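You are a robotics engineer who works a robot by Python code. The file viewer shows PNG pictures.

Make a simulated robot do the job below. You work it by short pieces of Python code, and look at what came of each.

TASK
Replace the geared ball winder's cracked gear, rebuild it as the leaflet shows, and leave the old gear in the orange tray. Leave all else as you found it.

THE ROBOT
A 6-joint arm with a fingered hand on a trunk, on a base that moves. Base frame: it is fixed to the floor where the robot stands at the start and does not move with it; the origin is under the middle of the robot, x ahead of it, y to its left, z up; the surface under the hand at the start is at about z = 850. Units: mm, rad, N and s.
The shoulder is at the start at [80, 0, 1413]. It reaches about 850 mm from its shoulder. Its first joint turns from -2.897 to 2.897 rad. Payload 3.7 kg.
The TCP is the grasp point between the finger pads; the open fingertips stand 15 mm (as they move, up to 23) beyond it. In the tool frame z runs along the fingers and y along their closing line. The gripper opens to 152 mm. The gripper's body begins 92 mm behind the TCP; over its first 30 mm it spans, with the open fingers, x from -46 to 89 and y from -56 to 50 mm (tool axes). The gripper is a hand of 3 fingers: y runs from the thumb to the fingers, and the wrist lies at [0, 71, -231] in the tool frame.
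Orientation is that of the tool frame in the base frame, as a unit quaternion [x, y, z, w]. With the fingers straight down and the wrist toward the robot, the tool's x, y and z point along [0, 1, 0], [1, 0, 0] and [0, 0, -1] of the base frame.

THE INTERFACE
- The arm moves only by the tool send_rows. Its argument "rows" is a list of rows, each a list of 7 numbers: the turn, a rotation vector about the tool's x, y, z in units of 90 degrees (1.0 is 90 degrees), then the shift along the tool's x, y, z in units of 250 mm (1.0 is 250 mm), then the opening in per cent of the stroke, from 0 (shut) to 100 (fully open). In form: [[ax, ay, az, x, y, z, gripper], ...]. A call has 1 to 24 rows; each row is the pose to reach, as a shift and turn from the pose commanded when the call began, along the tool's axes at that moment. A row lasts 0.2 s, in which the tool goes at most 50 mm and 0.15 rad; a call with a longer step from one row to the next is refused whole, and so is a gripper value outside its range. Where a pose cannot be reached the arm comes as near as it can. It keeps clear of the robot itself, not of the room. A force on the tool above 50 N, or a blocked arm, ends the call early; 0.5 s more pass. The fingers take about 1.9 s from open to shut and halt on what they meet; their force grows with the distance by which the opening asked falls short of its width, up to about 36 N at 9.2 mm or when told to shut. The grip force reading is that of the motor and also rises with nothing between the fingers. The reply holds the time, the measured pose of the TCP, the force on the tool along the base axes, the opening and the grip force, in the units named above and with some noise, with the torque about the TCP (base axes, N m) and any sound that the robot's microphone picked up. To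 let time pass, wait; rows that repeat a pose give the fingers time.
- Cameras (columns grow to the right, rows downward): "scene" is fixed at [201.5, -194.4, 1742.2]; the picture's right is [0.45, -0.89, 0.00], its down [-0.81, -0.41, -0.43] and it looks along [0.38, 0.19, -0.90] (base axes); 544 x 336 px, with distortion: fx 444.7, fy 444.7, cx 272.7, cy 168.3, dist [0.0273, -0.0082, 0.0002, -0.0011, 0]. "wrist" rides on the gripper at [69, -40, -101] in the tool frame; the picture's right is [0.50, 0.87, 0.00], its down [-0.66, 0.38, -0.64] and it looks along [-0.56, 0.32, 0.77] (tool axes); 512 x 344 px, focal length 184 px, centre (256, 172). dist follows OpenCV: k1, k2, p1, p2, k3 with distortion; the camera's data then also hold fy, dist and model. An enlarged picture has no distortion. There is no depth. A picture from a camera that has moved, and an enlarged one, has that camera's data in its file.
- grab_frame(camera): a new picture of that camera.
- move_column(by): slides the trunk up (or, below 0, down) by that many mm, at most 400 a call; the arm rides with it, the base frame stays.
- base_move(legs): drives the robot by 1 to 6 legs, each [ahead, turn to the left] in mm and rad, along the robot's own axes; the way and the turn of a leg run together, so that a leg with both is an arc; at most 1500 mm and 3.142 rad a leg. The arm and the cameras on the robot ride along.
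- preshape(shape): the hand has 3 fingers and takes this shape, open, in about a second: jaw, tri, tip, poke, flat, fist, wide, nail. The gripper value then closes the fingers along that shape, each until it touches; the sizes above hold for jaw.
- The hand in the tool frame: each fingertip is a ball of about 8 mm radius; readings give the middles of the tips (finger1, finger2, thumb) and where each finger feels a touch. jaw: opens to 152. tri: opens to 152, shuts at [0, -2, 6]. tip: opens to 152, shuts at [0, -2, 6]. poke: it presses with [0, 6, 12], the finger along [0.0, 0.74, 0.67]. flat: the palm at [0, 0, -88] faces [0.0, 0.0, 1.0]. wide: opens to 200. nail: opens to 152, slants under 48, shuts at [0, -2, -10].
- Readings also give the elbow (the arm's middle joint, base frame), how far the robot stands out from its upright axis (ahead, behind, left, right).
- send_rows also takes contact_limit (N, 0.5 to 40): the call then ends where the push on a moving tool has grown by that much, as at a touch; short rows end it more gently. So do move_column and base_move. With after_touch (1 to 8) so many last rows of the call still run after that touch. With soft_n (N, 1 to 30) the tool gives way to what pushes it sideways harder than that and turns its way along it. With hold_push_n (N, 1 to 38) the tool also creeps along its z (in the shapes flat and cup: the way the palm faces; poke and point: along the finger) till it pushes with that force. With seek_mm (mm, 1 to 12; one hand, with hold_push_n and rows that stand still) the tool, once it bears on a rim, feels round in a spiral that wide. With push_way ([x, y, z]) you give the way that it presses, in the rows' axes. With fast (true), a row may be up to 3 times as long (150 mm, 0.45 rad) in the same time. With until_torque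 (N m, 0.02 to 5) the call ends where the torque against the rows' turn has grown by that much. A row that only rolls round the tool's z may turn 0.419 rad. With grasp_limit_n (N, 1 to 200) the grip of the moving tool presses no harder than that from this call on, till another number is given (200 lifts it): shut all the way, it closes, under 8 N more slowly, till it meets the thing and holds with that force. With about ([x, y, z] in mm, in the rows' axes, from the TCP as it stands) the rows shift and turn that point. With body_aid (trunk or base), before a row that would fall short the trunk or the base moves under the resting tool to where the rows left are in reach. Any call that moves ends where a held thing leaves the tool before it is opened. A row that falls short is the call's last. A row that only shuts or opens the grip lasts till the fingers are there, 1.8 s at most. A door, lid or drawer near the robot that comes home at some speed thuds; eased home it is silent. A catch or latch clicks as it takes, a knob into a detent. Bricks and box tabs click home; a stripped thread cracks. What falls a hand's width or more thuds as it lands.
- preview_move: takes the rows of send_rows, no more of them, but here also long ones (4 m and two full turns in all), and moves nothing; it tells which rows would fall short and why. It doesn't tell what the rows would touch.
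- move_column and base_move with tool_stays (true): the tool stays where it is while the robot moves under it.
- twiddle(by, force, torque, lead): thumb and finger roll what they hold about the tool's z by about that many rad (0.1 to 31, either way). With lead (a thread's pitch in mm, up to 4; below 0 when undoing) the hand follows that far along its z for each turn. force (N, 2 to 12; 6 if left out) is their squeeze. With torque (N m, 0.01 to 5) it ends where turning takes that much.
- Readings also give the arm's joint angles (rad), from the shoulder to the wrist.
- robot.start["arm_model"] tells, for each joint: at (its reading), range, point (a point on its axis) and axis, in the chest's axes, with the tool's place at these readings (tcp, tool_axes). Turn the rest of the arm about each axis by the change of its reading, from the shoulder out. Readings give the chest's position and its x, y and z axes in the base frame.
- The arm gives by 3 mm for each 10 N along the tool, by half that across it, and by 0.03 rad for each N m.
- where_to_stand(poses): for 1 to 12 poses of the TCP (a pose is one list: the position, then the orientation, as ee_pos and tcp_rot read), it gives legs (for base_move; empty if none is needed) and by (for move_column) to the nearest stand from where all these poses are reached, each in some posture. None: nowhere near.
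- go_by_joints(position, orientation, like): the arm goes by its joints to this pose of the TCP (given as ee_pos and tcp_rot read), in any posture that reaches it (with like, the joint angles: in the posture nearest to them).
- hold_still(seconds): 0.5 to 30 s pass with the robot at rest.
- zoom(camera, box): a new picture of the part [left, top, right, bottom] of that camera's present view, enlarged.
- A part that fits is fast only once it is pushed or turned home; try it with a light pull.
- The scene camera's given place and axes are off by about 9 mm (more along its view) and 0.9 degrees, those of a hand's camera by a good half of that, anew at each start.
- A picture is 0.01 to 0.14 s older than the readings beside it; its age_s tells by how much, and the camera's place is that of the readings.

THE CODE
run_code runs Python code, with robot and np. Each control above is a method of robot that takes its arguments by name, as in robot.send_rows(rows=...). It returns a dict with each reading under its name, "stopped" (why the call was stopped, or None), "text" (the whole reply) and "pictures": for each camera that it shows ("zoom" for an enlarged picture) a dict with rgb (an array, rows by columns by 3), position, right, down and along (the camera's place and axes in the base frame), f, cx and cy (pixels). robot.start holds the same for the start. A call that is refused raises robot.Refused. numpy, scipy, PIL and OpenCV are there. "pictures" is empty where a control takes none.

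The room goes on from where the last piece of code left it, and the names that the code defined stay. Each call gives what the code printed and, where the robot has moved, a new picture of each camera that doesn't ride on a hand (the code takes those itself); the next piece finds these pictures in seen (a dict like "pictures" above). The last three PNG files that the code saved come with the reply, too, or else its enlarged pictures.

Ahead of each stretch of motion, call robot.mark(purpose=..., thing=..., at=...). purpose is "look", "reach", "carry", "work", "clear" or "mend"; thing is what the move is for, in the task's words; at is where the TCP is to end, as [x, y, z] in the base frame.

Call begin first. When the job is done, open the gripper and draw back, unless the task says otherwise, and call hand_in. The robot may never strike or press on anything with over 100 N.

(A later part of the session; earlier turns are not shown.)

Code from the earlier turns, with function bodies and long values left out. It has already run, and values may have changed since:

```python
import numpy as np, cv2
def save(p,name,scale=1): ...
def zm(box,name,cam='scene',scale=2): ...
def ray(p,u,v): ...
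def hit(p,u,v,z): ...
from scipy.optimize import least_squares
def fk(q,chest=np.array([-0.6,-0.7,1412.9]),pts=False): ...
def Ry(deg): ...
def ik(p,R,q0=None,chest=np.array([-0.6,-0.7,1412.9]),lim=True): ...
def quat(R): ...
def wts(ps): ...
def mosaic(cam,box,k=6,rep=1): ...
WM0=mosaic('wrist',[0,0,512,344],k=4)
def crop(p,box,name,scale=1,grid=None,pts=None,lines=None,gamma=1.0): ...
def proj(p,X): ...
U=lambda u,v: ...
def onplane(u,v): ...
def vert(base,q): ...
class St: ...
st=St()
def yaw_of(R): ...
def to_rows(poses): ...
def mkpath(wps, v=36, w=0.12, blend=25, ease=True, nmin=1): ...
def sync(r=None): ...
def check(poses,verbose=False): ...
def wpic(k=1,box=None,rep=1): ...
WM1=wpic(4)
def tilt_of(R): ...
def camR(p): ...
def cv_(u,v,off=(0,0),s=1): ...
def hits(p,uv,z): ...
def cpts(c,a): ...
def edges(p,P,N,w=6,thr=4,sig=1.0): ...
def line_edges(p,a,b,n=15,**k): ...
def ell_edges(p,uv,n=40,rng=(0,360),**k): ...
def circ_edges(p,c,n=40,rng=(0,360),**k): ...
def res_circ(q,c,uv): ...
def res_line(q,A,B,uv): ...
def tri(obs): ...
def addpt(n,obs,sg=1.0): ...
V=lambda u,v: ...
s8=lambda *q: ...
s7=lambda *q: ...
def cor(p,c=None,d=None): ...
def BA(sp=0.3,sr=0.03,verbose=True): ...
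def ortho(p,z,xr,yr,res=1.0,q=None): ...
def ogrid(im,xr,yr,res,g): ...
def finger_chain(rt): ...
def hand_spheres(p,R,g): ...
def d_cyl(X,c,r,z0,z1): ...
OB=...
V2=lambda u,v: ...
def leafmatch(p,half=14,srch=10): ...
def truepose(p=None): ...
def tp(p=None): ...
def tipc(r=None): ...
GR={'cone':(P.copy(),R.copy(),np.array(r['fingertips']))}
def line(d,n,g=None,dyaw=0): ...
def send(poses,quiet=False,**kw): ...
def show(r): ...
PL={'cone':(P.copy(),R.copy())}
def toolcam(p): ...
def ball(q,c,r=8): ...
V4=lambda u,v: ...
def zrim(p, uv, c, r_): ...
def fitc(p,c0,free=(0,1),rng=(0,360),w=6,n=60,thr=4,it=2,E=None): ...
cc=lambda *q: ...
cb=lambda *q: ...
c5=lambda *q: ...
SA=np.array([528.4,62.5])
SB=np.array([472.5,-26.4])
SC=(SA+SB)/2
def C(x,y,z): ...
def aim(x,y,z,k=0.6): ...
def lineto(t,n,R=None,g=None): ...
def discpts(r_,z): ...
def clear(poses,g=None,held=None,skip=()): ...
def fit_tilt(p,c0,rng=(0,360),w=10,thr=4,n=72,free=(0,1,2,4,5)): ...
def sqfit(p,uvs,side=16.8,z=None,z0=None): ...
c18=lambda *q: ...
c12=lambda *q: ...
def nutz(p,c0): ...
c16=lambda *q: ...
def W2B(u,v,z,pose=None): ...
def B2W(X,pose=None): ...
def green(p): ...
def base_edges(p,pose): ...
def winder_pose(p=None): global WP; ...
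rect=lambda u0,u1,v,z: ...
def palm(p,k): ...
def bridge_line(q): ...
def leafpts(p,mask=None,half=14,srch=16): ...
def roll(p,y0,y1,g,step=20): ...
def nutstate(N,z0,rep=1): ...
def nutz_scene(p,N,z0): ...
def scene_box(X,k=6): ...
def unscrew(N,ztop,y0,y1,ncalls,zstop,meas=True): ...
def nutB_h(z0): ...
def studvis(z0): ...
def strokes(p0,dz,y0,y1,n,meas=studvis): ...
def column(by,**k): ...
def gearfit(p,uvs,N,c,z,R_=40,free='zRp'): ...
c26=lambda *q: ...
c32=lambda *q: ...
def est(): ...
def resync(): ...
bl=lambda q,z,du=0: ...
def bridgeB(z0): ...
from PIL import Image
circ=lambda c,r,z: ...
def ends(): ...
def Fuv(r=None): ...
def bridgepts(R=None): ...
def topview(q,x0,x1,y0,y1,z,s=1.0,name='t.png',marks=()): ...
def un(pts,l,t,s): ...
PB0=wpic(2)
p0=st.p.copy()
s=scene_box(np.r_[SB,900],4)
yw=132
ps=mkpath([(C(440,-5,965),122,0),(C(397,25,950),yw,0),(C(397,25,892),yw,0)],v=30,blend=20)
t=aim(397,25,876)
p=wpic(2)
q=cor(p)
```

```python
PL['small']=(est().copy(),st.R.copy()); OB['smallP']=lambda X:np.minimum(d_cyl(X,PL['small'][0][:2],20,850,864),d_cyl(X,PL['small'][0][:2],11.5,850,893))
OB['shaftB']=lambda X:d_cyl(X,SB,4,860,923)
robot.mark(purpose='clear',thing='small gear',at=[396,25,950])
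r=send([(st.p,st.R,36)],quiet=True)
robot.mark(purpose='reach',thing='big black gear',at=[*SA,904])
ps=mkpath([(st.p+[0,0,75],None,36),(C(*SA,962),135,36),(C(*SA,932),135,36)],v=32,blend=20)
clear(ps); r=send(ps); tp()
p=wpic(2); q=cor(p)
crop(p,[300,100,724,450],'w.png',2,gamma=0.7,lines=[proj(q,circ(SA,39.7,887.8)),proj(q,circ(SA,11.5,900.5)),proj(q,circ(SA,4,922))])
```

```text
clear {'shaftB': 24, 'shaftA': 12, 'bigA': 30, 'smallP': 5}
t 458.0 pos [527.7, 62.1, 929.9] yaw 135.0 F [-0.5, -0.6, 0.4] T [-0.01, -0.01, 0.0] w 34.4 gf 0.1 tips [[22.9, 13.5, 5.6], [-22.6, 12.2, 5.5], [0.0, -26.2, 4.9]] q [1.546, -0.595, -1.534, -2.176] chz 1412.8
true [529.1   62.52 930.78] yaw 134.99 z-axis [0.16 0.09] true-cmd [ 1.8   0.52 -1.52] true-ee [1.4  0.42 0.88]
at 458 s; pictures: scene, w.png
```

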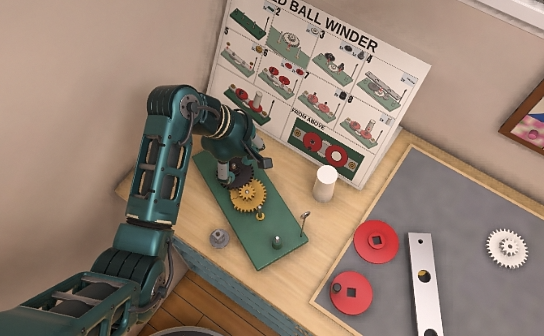

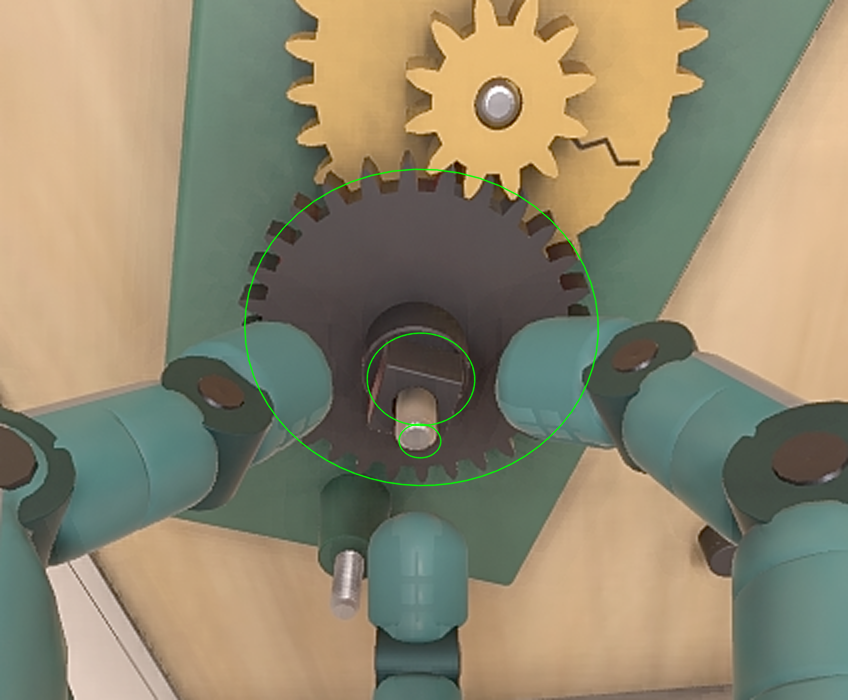

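```python
tp()
p=wpic(4,[195,45,335,190]); q=cor(p)
def teeth(c,z,R_,ph,N): 
    A=np.radians(ph+np.arange(N)*360/N); return np.c_[c[0]+R_*np.cos(A),c[1]+R_*np.sin(A),np.full(N,z)]
crop(p,[0,0,560,580],'w.png',1.8,gamma=0.7,grid=50,pts=np.r_[proj(q,teeth(SA,887.8,39.7,4.5,30)),proj(q,teeth(SC,890.5,17.3,27.95,12)),proj(q,teeth(SC,879.5,39.8,10.1,30))])
```

```text
true [529.1   62.52 930.78] yaw 134.99 z-axis [0.16 0.09] true-cmd [ 1.8   0.52 -1.52] true-ee [1.4  0.42 0.88]
at 458 s; pictures: w.png
```

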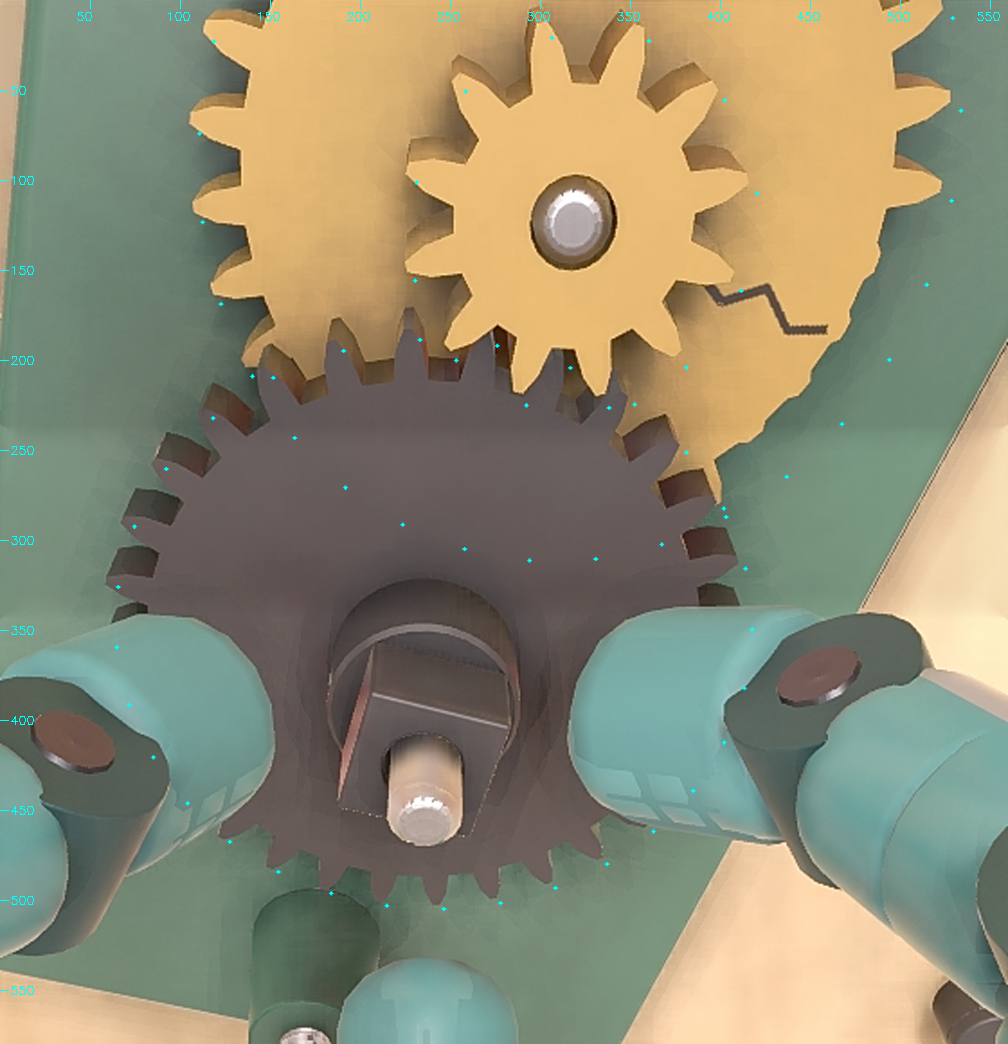

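```python
def camfit(p,uvs,model,free=3):
    q=cor(p); uvs=np.array(uvs,float); M=proj(q,model)
    d0=np.zeros(3)
    for it in range(3):
        M=proj(cor(p,d=np.r_[d0,0,0,0]),model); j=np.linalg.norm(uvs[:,None]-M[None],axis=2).argmin(1)
        f=lambda d:(proj(cor(p,d=np.r_[d,0,0,0]),model[j])-uvs).ravel()
        s_=least_squares(f,d0,loss='soft_l1'); d0=s_.x
    return d0,float(np.sqrt((s_.fun**2).mean()))
uvA=un([(108,581),(122,522),(154,464),(200,412),(436,905),(380,901),(324,888),(270,867),(221,835),(494,898),(549,882),(601,857),(738,562),(716,503)],0,0,1.8)
uvP=un([(407,172),(407,269),(446,348),(518,393),(602,394),(678,353),(733,276),(747,179),(716,86),(639,25),(542,22),(456,76)],0,0,1.8)
uvW=un([(204,27),(190,120),(193,210),(212,292),(950,95),(941,184)],0,0,1.8)
mA=teeth((528.5,62.4),887.8,39.7,4.5,30); mP=teeth(SC,890.5,17.3,27.95,12); mW=teeth(SC,879.5,39.8,10.1,30)
print(camfit(p,uvA,mA)); print(camfit(p,uvP,mP)); print(camfit(p,uvW,mW))
d,e=camfit(p,np.r_[uvA,uvP,uvW],np.r_[mA,mP,mW]); print(d,e, truepose()[0]+d, st.p)
```

```text
(array([-0.71,  0.9 , -0.02]), 0.6991234850260796)
(array([-0.56,  1.25,  0.74]), 0.655018599205161)
(array([-0.68,  1.26,  1.11]), 0.619912753370778)
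[-0.58  1.38 -0.28] 1.1588234712183705 [528.52  63.9  930.5 ] [527.3  62.  932.3]
at 458 s; pictures: none, as the robot has not moved
```

```python
t=st.p+[0,-1.0,-26.8]
ps=mkpath([(t,None,34)],v=12); ps=[(a_,b_,34) for a_,b_,c_ in ps]
ps+=[(t,st.R,34),(t,st.R,0),(t,st.R,0),(t,st.R,0)]
r=send(ps,grasp_limit_n=8); tp(); Fuv()
p=wpic(4,[195,45,335,240]); q=cor(p)
crop(p,[0,0,560,780],'w.png',1.4,gamma=0.7,grid=50,pts=np.r_[proj(q,mA),proj(q,mP),proj(q,mW)])
```

```text
t 460.7 pos [527.8, 62.4, 903.4] yaw 135.0 F [-0.7, 0.0, 0.6] T [0.01, -0.03, -0.01] w 16.6 gf 5.9 tips [[14.1, 9.0, 6.2], [-14.9, 8.5, 5.8], [0.1, -17.0, 5.8]] q [1.468, -0.6, -1.454, -2.122] chz 1412.8
   | mean force: [-0.21, -0.2, 0.29]
   | touch: [[9.6, 6.4, 5.9], [-9.4, 4.6, 6.3], [-0.7, -11.1, 6.5]]
true [528.84  61.44 903.31] yaw 135.02 z-axis [ 0.09 -0.02] true-cmd [ 1.54  0.44 -2.19] true-ee [ 1.04 -0.96 -0.09]
Fuvz [-0.28  0.07  0.29] Tuvz [-0.02 -0.02 -0.01]
at 461 s; pictures: scene, w.png
```

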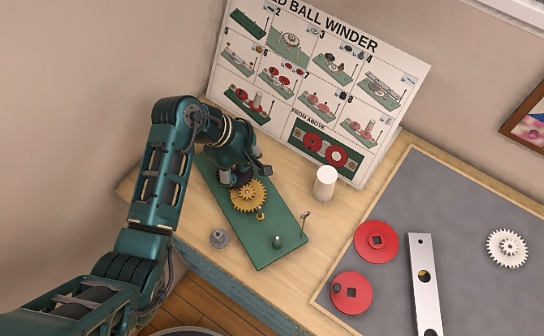

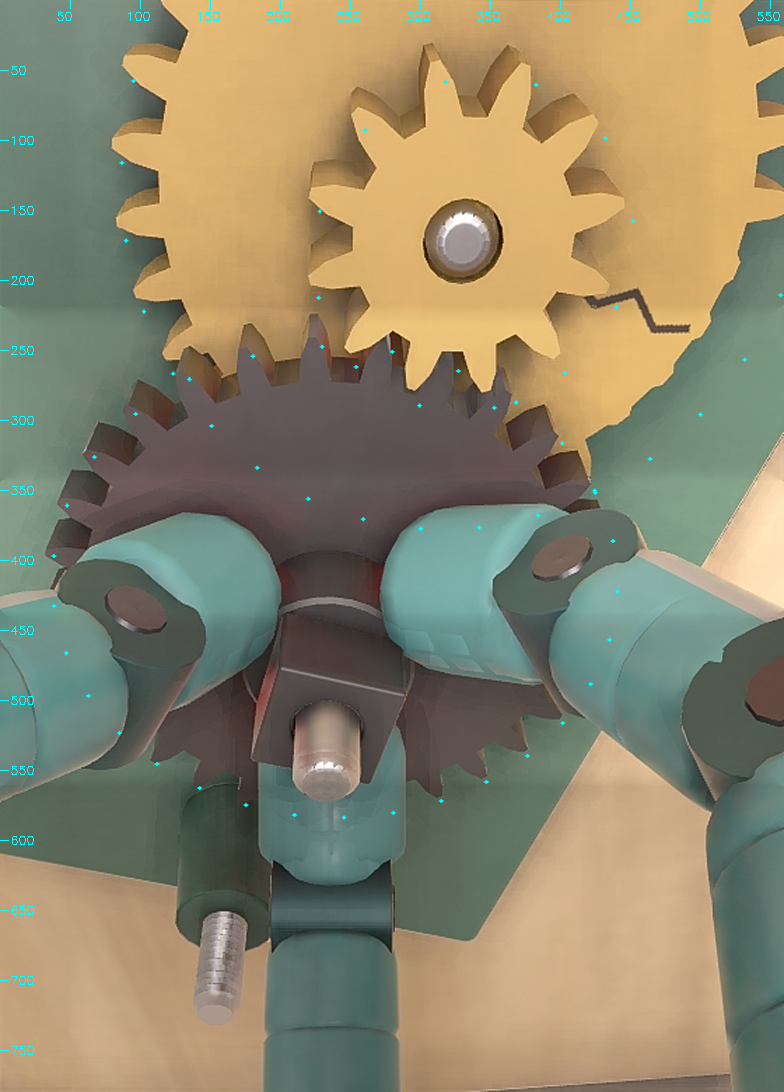

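```python
GR['big']=(np.array([528.4,62.6,903.3]),135.0); REF_big=p
robot.mark(purpose='carry',thing='big black gear',at=[425,108,876])
p0=st.p.copy()
r=send([(p0+[0,0,z],st.R,0) for z in (3,8,14,22,32,43,54,64)]); tp(); Fuv()
p=wpic(2); q=cor(p)
crop(p,[300,50,724,450],'w.png',2,gamma=0.7)
s=scene_box(np.r_[SA,900],4); Image.fromarray(s['rgb']).save('s.png')
```

```text
t 462.8 pos [526.5, 61.0, 967.1] yaw 135.0 F [-0.3, 0.4, -0.9] T [0.01, -0.02, -0.01] w 16.3 gf 7.8 tips [[14.7, 7.9, 6.1], [-14.9, 8.5, 5.8], [0.1, -17.0, 5.8]] q [1.658, -0.595, -1.641, -2.25] chz 1412.8
   | touch: [[8.6, 6.0, 6.1], [-10.2, 5.2, 6.1], [-1.1, -11.4, 5.7]]
true [526.5   60.89 966.53] yaw 134.93 z-axis [0.06 0.08] true-cmd [-0.8  -0.11 -2.97] true-ee [ 0.   -0.11 -0.57]
Fuvz [ 0.18  0.47 -0.9 ] Tuvz [-0.01 -0.02 -0.01]
at 463 s; pictures: scene, w.png, s.png
```

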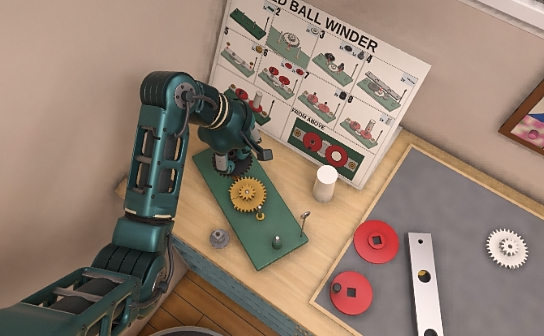

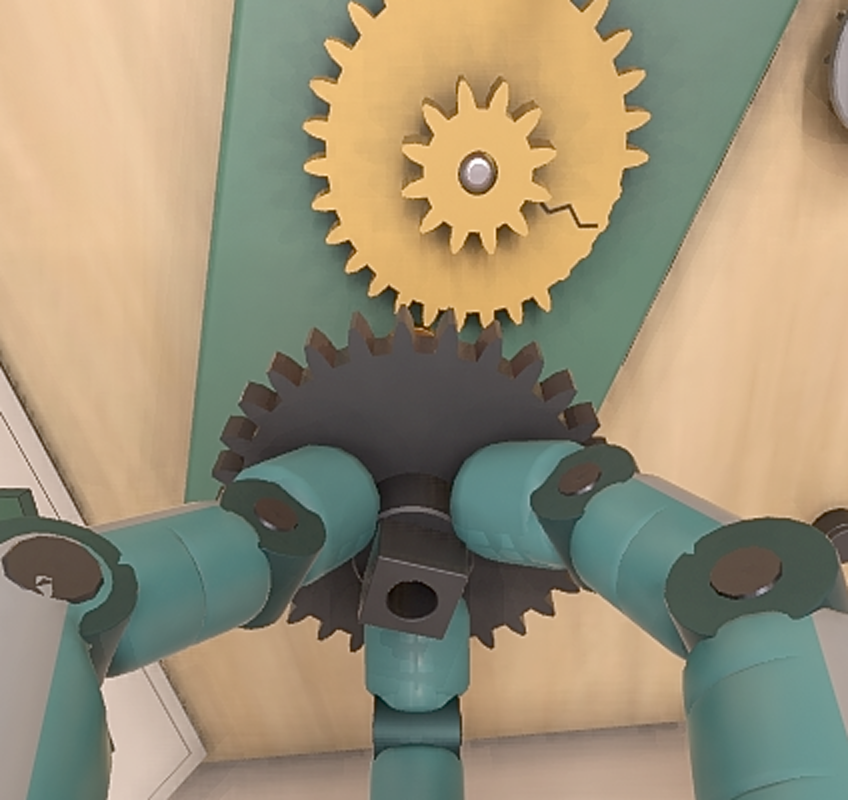

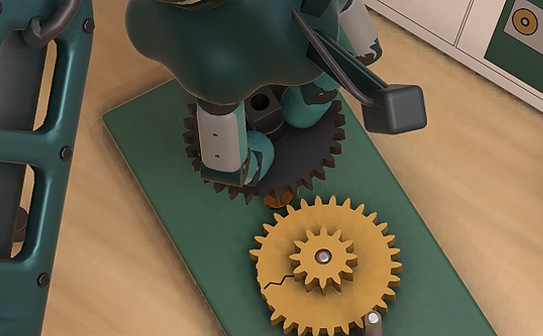

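```python
yw=140
ps=mkpath([(C(470,90,966),138,0),(C(425,108,945),yw,0),(C(425,108,893),yw,0)],v=30,blend=20)
check(ps); clear(ps,g=17,skip=('shaftA','bigA'))
r=send(ps,quiet=True)
t=aim(425,108,876)
r=send([(np.r_[t[:2],z],st.R,0) for z in np.arange(st.p[2]-3,866,-3)],contact_limit=2.5); tp(); Fuv()
p=wpic(2); q=cor(p)
crop(p,[0,0,1024,688],'w.png',1)
```

```text
rows 8 ik err 0.0 q5min -1.73 q6min -2.25 q3min 1.69
every row is in reach
fingertips at the last pose, as now bent (base frame): [[408.0, 102.0, 886.0], [427.0, 125.0, 886.0], [436.0, 97.0, 886.0]]
clear {}
t 466.4 pos [424.9, 107.9, 883.1] yaw 139.9 F [0.2, -0.7, 1.3] T [-0.02, -0.01, -0.01] w 17.2 gf 6.7 tips [[14.8, 8.9, 6.4], [-15.6, 8.7, 6.6], [-0.4, -15.8, 6.2]] q [1.754, -0.635, -1.552, -2.044] chz 1412.8
   | touch: [[8.7, 6.0, 6.0], [-9.8, 4.3, 5.2], [-1.6, -11.3, 7.1]]
   | stopped in row 5: the force on the tool changed by as much as was asked; the commanded pose now lies on the row's line, as far along as the tool got
true [424.28 108.4  882.75] yaw 139.86 z-axis [-0.17  0.14] true-cmd [-0.82  1.11 -0.35] true-ee [-0.62  0.5  -0.35]
Fuvz [-0.49 -0.54  1.3 ] Tuvz [-0.02  0.01 -0.01]
at 466 s; pictures: scene, w.png
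```

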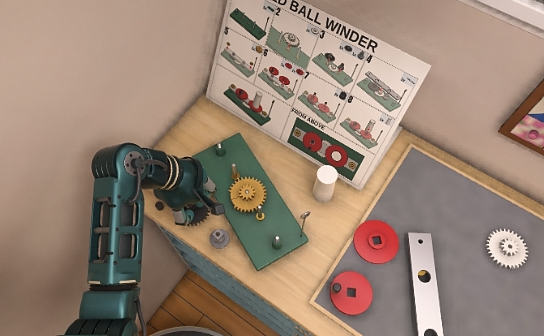

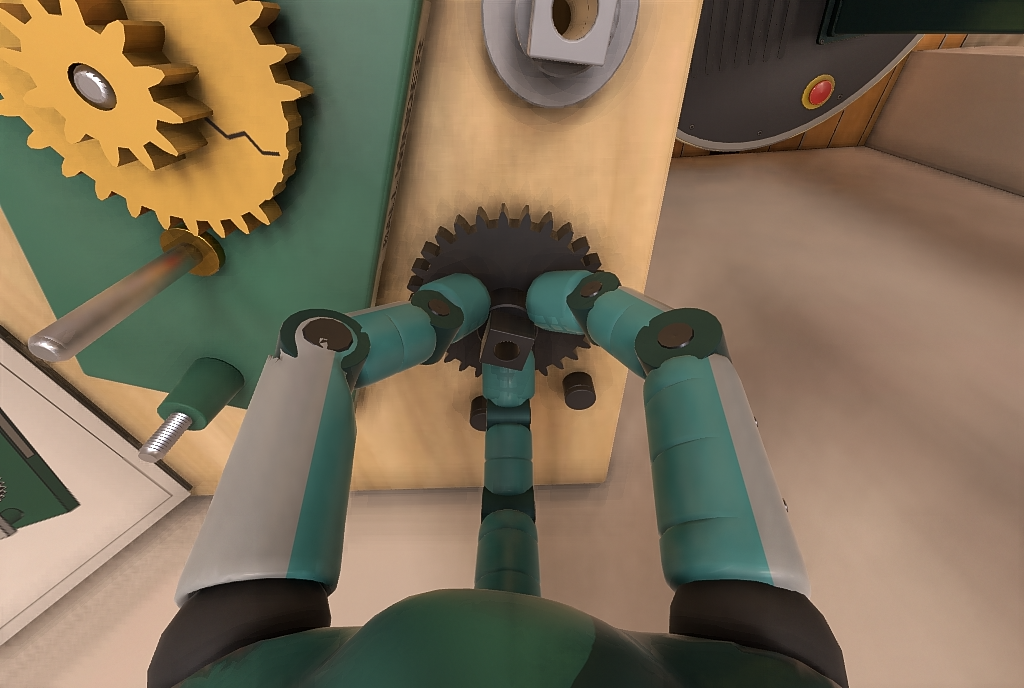

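```python
PL['big']=(est().copy(),st.R.copy()); OB['bigP']=lambda X:np.minimum(d_cyl(X,PL['big'][0][:2],40,850,868),d_cyl(X,PL['big'][0][:2],11.5,850,893))
OB['shaftA']=lambda X:d_cyl(X,SA,4,860,923); OB.pop('bigA')
robot.mark(purpose='clear',thing='big black gear',at=[425,108,950])
r=send([(st.p,st.R,36)],quiet=True)
robot.mark(purpose='reach',thing='cracked gear',at=[*SC,882])
ps=mkpath([(st.p+[0,0,72],None,44),(C(*SC,958),148,96),(C(*SC,908),148,96)],v=30,blend=20)
clear(ps+[(C(*SC,882),Ry(148),96)]); r=send(ps); tp()
p=wpic(3,[170,60,342,230]); q=cor(p)
crop(p,[0,0,516,510],'w.png',2,grid=50,pts=np.r_[proj(q,mP),proj(q,mW)])
```

```text
clear {'guide': 35, 'shaftB': 16, 'shaftA': 16, 'smallP': 39, 'bigP': 5}
t 470.4 pos [499.2, 18.5, 909.0] yaw 148.0 F [-0.3, 0.2, -0.3] T [-0.01, 0.03, 0.01] w 95.5 gf 0.1 tips [[48.7, 27.9, 6.3], [-48.5, 27.4, 6.4], [0.3, -57.7, 6.4]] q [1.703, -0.445, -1.368, -2.459] chz 1412.8
true [499.42  19.63 907.78] yaw 147.96 z-axis [-0.07 -0.01] true-cmd [ 0.07  2.08 -0.52] true-ee [ 0.22  1.13 -1.22]
at 470 s; pictures: scene, w.png
```

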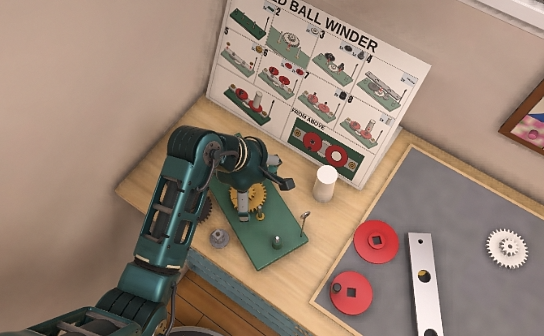

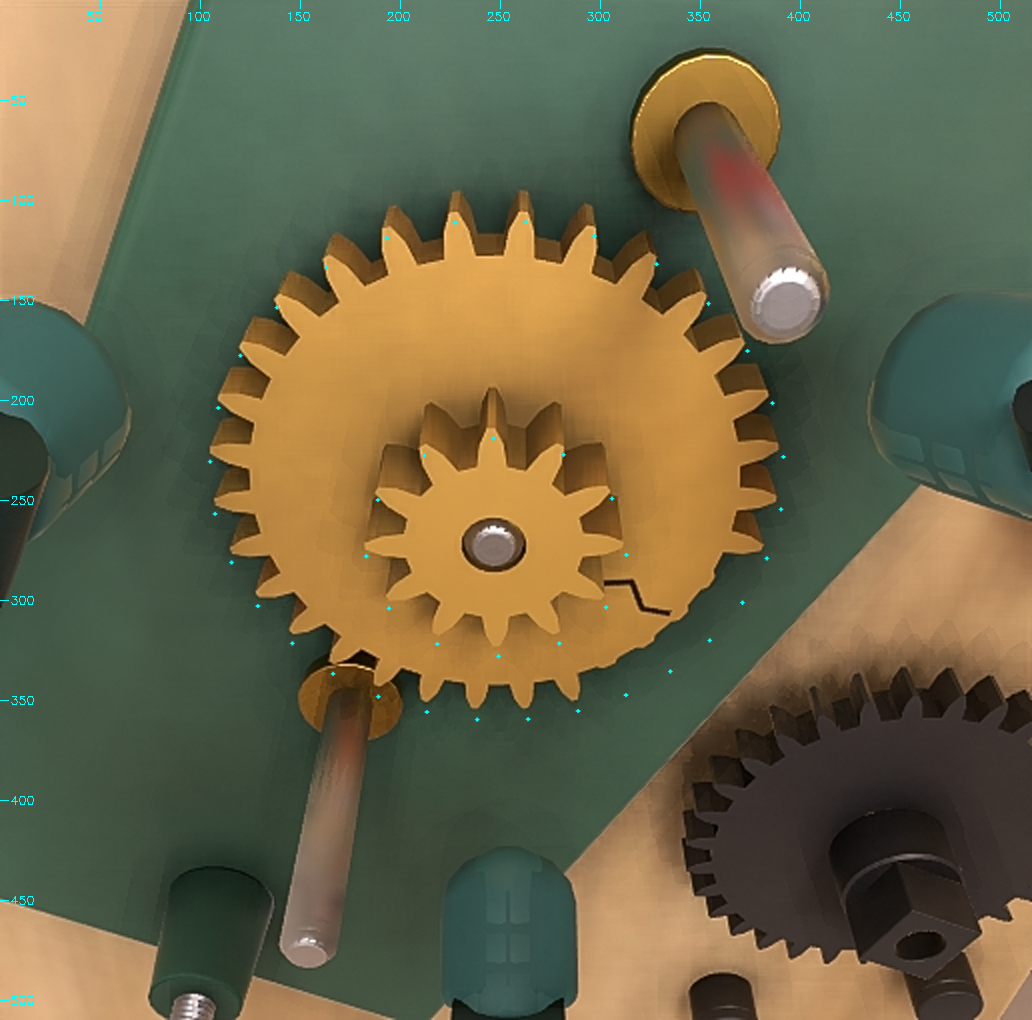

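```python
uvW=un([(210,450),(218,397),(240,346),(276,300),(326,256),(387,226),(456,212),(525,211),(593,226),(653,255),(705,296),(744,342),(768,394),(779,447),(776,498),(762,546),(214,503),(231,552),(257,596),(291,632),(425,701),(474,709),(525,708),(577,699)],0,0,2)
uvP=un([(492,428),(561,444),(609,489),(623,546),(603,598),(557,634),(497,646),(436,635),(388,600),(365,546),(376,489),(422,444)],0,0,2)
d,e=camfit(p,np.r_[uvW,uvP],np.r_[mW,mP]); T_=truepose()[0]+d; print(d,e,T_)
t=st.p+(np.r_[SC,882.3]-T_)
ps=mkpath([(t,None,92)],v=12); ps+=[(t,st.R,92),(t,st.R,0),(t,st.R,0),(t,st.R,0)]
r=send(ps,grasp_limit_n=12); tp(); Fuv()
p=wpic(2); q=cor(p)
crop(p,[250,100,774,500],'w.png',2,pts=np.r_[proj(q,mP),proj(q,mW)])
```

```text
[-0.21  0.52  1.73] 0.5787426802577896 [499.21  20.14 909.51]
t 473.0 pos [500.6, 16.4, 881.9] yaw 147.9 F [1.1, 0.8, -0.4] T [0.03, 0.01, 0.02] w 72.5 gf 12.0 tips [[38.1, 21.2, 6.2], [-39.3, 22.3, 5.7], [0.2, -43.9, 5.7]] q [1.613, -0.452, -1.274, -2.419] chz 1412.8
   | mean force: [0.12, 0.38, 0.03]
   | touch: [[35.0, 18.3, 6.2], [-34.4, 20.2, 5.4], [1.0, -39.1, 6.5]]
true [501.4   17.67 881.  ] yaw 147.95 z-axis [0.13 0.07] true-cmd [ 0.8   2.21 -0.09] true-ee [ 0.8   1.27 -0.9 ]
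Fuvz [0.39 0.1  0.03] Tuvz [ 0.02 -0.02  0.02]
at 473 s; pictures: scene, w.png
```

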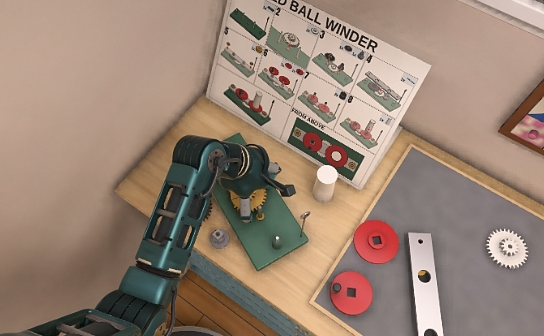

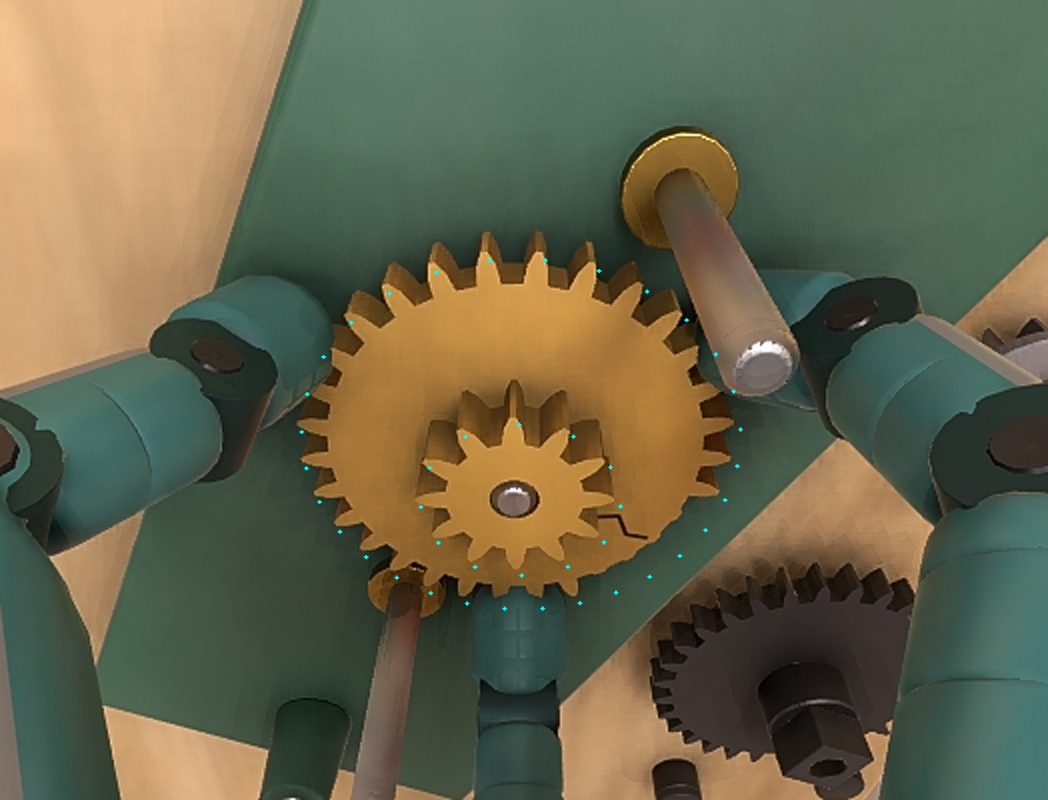

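```python
GR['old']=(np.r_[SC,882.3],148.0); REF_old=wpic(4,[192,80,320,220])
robot.mark(purpose='carry',thing='cracked gear',at=[660,-720,880])
p0=st.p.copy()
r=send([(p0+[0,0,z],st.R,0) for z in (3,8,15,25,38,53,66,72)]); tp(); Fuv()
w0=robot.start['pictures']['wrist']; print(w0['position'],w0['along'],w0['right'])
Image.fromarray(w0['rgb']).resize((1024,688),Image.LANCZOS).save('w0.png')
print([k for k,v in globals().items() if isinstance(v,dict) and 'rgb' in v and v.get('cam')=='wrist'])
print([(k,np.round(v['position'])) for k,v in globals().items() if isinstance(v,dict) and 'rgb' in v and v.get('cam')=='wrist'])
Image.fromarray(PB0['rgb']).save('w1.png')
p=wpic(2); Image.fromarray(p['rgb']).save('w.png')
```

```text
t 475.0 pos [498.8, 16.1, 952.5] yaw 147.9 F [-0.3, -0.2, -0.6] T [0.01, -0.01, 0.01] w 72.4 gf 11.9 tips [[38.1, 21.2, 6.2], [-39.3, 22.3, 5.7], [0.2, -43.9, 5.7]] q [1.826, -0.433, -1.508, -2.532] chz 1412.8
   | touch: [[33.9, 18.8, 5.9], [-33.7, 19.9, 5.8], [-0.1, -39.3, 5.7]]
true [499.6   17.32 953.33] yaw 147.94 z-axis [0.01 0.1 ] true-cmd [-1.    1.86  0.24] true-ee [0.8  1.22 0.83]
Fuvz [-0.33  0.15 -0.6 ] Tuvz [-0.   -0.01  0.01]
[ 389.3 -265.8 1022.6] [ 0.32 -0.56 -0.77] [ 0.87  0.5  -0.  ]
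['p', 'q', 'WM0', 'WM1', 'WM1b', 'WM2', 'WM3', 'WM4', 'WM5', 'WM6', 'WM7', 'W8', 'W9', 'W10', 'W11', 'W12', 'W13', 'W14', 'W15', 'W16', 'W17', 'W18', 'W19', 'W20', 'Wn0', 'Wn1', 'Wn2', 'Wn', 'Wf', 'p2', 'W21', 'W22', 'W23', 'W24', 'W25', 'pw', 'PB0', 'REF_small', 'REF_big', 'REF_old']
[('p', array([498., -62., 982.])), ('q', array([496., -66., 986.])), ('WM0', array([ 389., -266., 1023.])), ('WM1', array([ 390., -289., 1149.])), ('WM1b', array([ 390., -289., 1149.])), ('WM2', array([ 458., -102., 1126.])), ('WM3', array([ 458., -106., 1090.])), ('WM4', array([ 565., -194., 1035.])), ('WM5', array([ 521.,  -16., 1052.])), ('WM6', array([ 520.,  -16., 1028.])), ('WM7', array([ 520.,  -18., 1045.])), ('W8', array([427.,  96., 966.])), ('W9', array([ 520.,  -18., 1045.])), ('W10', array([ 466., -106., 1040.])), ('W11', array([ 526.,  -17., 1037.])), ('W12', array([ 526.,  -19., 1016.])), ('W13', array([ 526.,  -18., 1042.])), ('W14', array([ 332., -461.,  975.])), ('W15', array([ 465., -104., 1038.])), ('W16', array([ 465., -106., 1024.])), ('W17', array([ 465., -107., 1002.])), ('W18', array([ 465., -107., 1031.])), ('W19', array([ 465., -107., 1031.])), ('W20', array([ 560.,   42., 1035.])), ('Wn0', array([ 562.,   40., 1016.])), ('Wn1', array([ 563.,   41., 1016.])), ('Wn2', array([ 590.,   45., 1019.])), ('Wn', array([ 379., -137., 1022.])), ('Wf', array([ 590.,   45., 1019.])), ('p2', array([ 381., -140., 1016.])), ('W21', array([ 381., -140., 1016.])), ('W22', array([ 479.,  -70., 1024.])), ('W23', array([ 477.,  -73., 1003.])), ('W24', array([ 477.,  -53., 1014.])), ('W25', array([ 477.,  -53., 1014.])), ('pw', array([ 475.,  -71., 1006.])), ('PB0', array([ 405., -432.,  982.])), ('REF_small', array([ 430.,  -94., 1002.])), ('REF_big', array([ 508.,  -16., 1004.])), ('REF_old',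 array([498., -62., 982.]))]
at 475 s; pictures: scene, w0.png, w1.png, w.png
```

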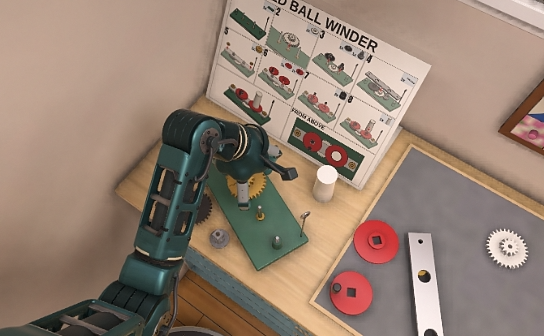

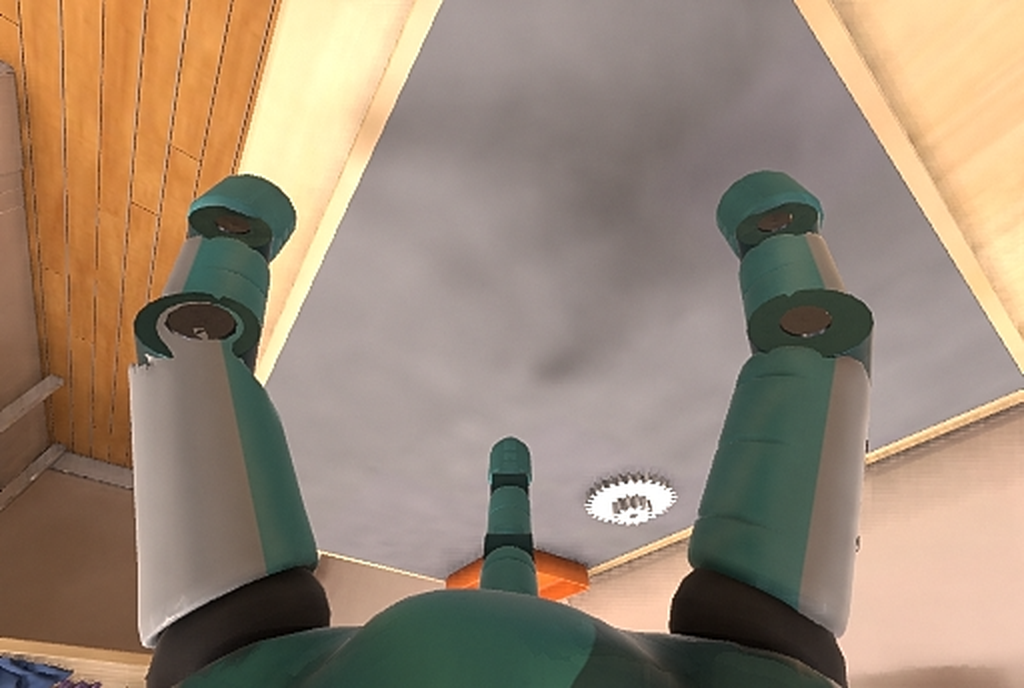

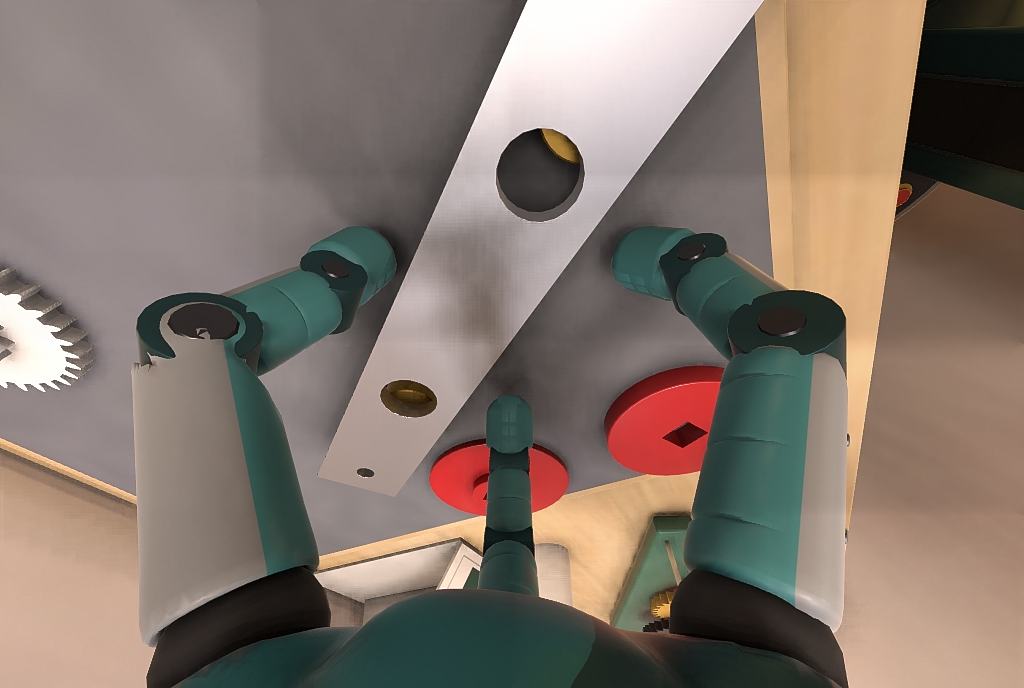

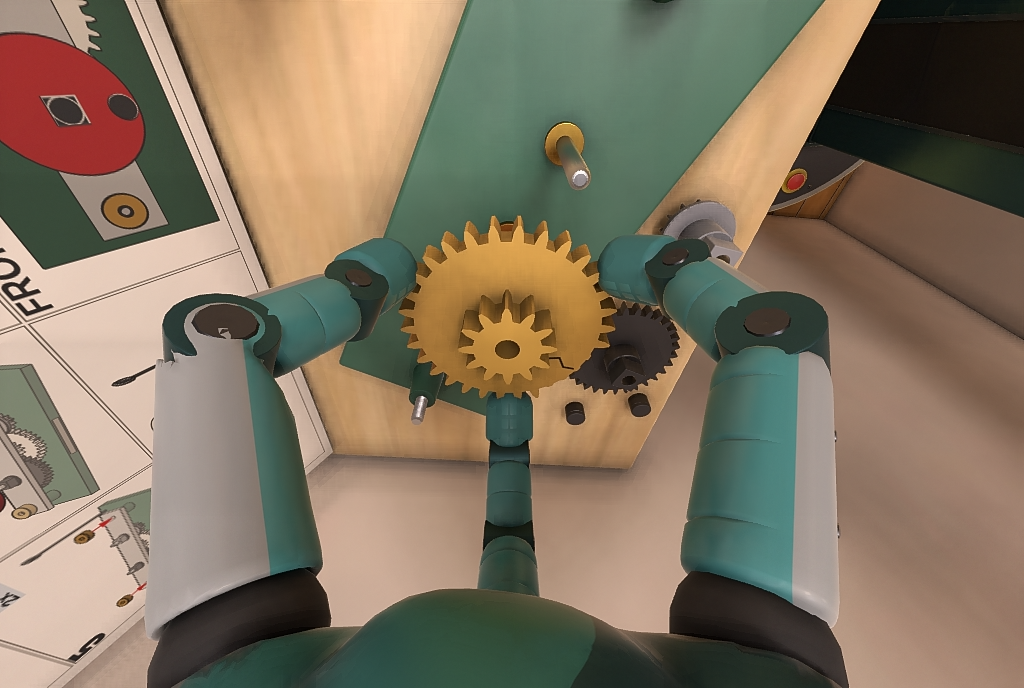

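```python
def topview(q,x0,x1,y0,y1,z,s=1.0,name='t.png',marks=(),step=50):
    ys=np.arange(y1,y0,-1/s); xs=np.arange(x1,x0,-1/s); Y,X=np.meshgrid(ys,xs)
    P=np.c_[X.ravel(),Y.ravel(),np.full(X.size,z)]
    uv=proj(q,P).astype(np.float32); uv[(P-q['position'])@q['along']<=0]=-10
    im=cv2.remap(q['rgb'],uv[:,0].reshape(X.shape),uv[:,1].reshape(X.shape),cv2.INTER_CUBIC)
    for x in range(int(np.ceil(x0/step))*step,int(x1),step):
        Y_=int((x1-x)*s); cv2.line(im,(0,Y_),(10,Y_),(0,255,255)); cv2.putText(im,str(x),(12,Y_+4),0,0.4,(0,255,255))
    for y in range(int(np.ceil(y0/step))*step,int(y1),step):
        X_=int((y1-y)*s); cv2.line(im,(X_,0),(X_,10),(0,255,255)); cv2.putText(im,str(y),(X_-14,22),0,0.4,(0,255,255))
    for (x,y,r_) in marks: cv2.circle(im,(int((y1-y)*s),int((x1-x)*s)),int(r_*s),(0,255,0),1,cv2.LINE_AA)
    if name: Image.fromarray(im).save(name)
    return im
topview(cor(WM1),-1500,700,-2500,600,0,0.33,'t1.png',marks=[(0,0,304),(-50,-600,304)],step=200)
topview(cor(WM1),200,850,-1000,-300,857,1.3,'t2.png')
Image.fromarray(WM1['rgb']).resize((1280,860),Image.LANCZOS).save('t3.png'); print(WM1['rgb'].shape)
```

```text
(1376, 2048, 3)
at 475 s; pictures: t1.png, t2.png, t3.png
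```

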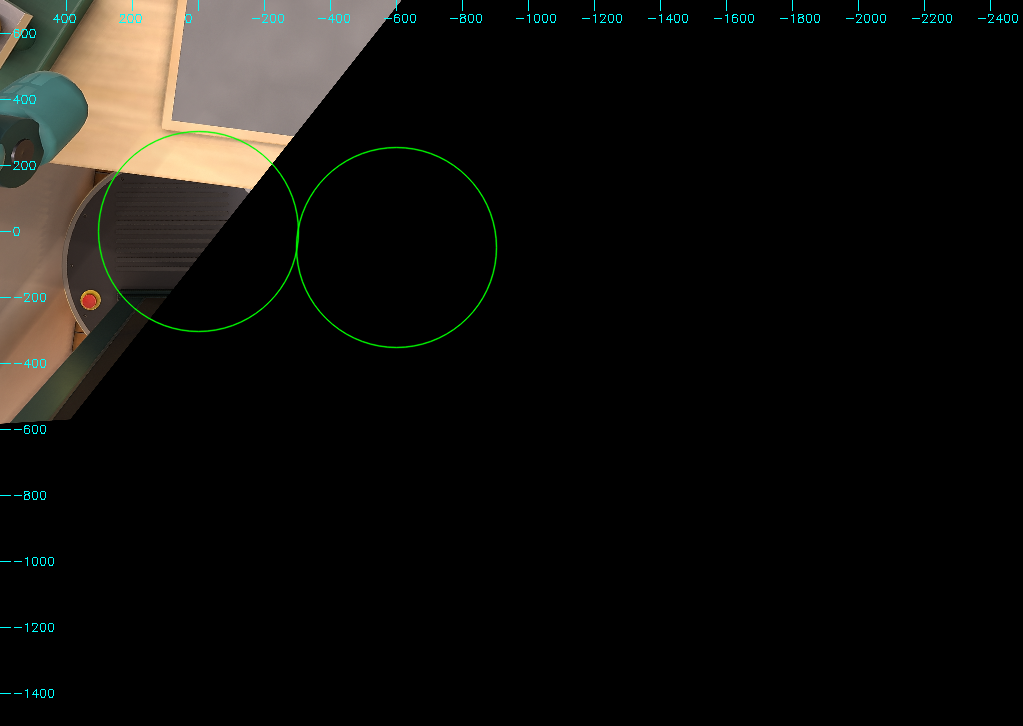

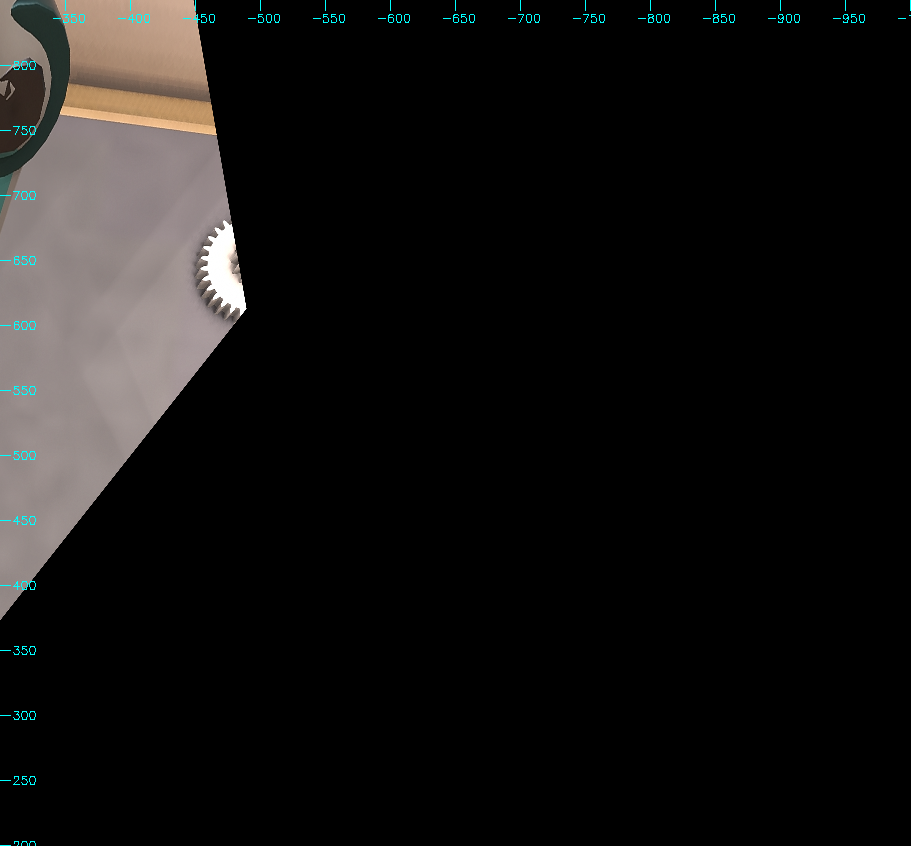

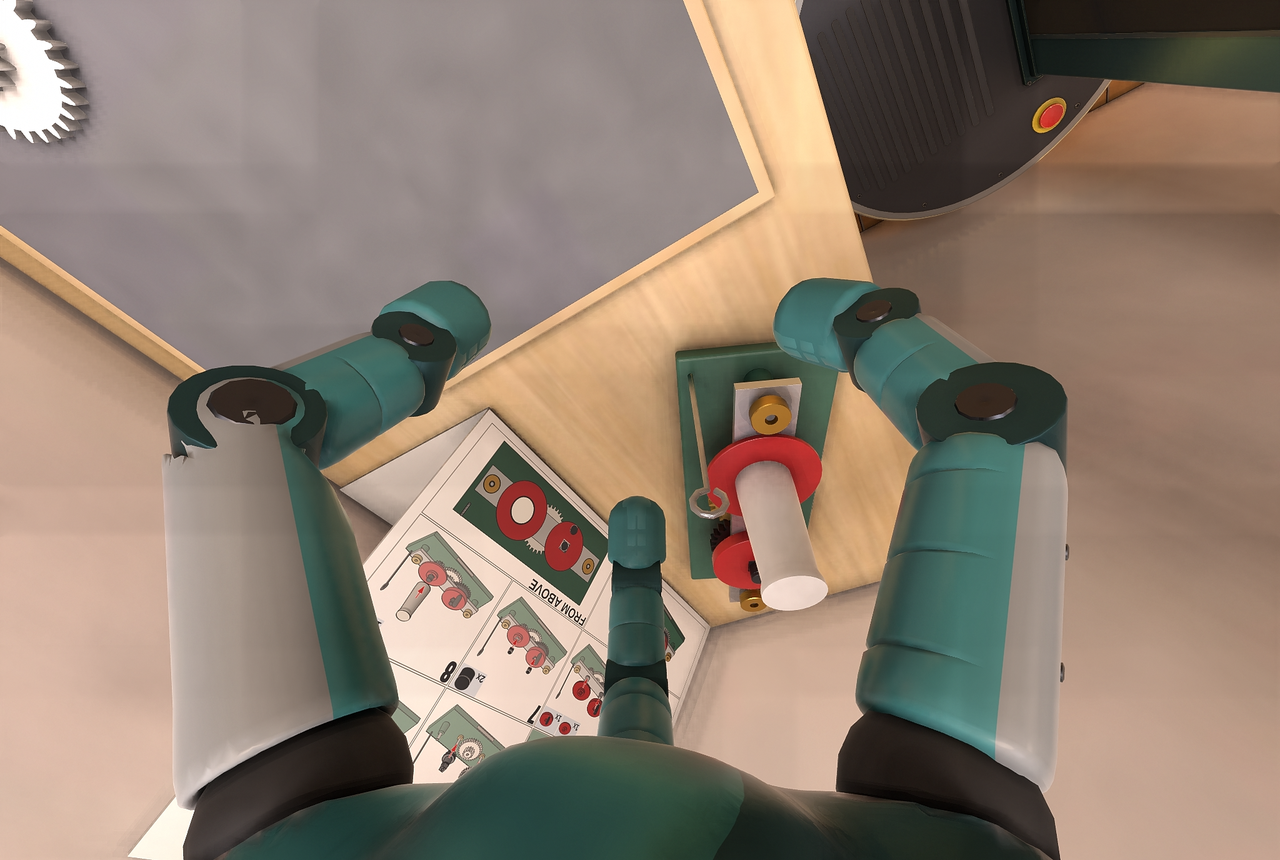

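```python
topview(cor(WM0),-1500,700,-3200,400,0,0.3,'t1.png',marks=[(0,0,304),(-50,-600,304)],step=200)
topview(cor(WM0),200,850,-1000,-300,857,1.3,'t2.png')
crop(WM0,[800,1000,1300,1260],'t3.png',2,grid=50)
```

```text
at 475 s; pictures: t1.png, t2.png, t3.png
```

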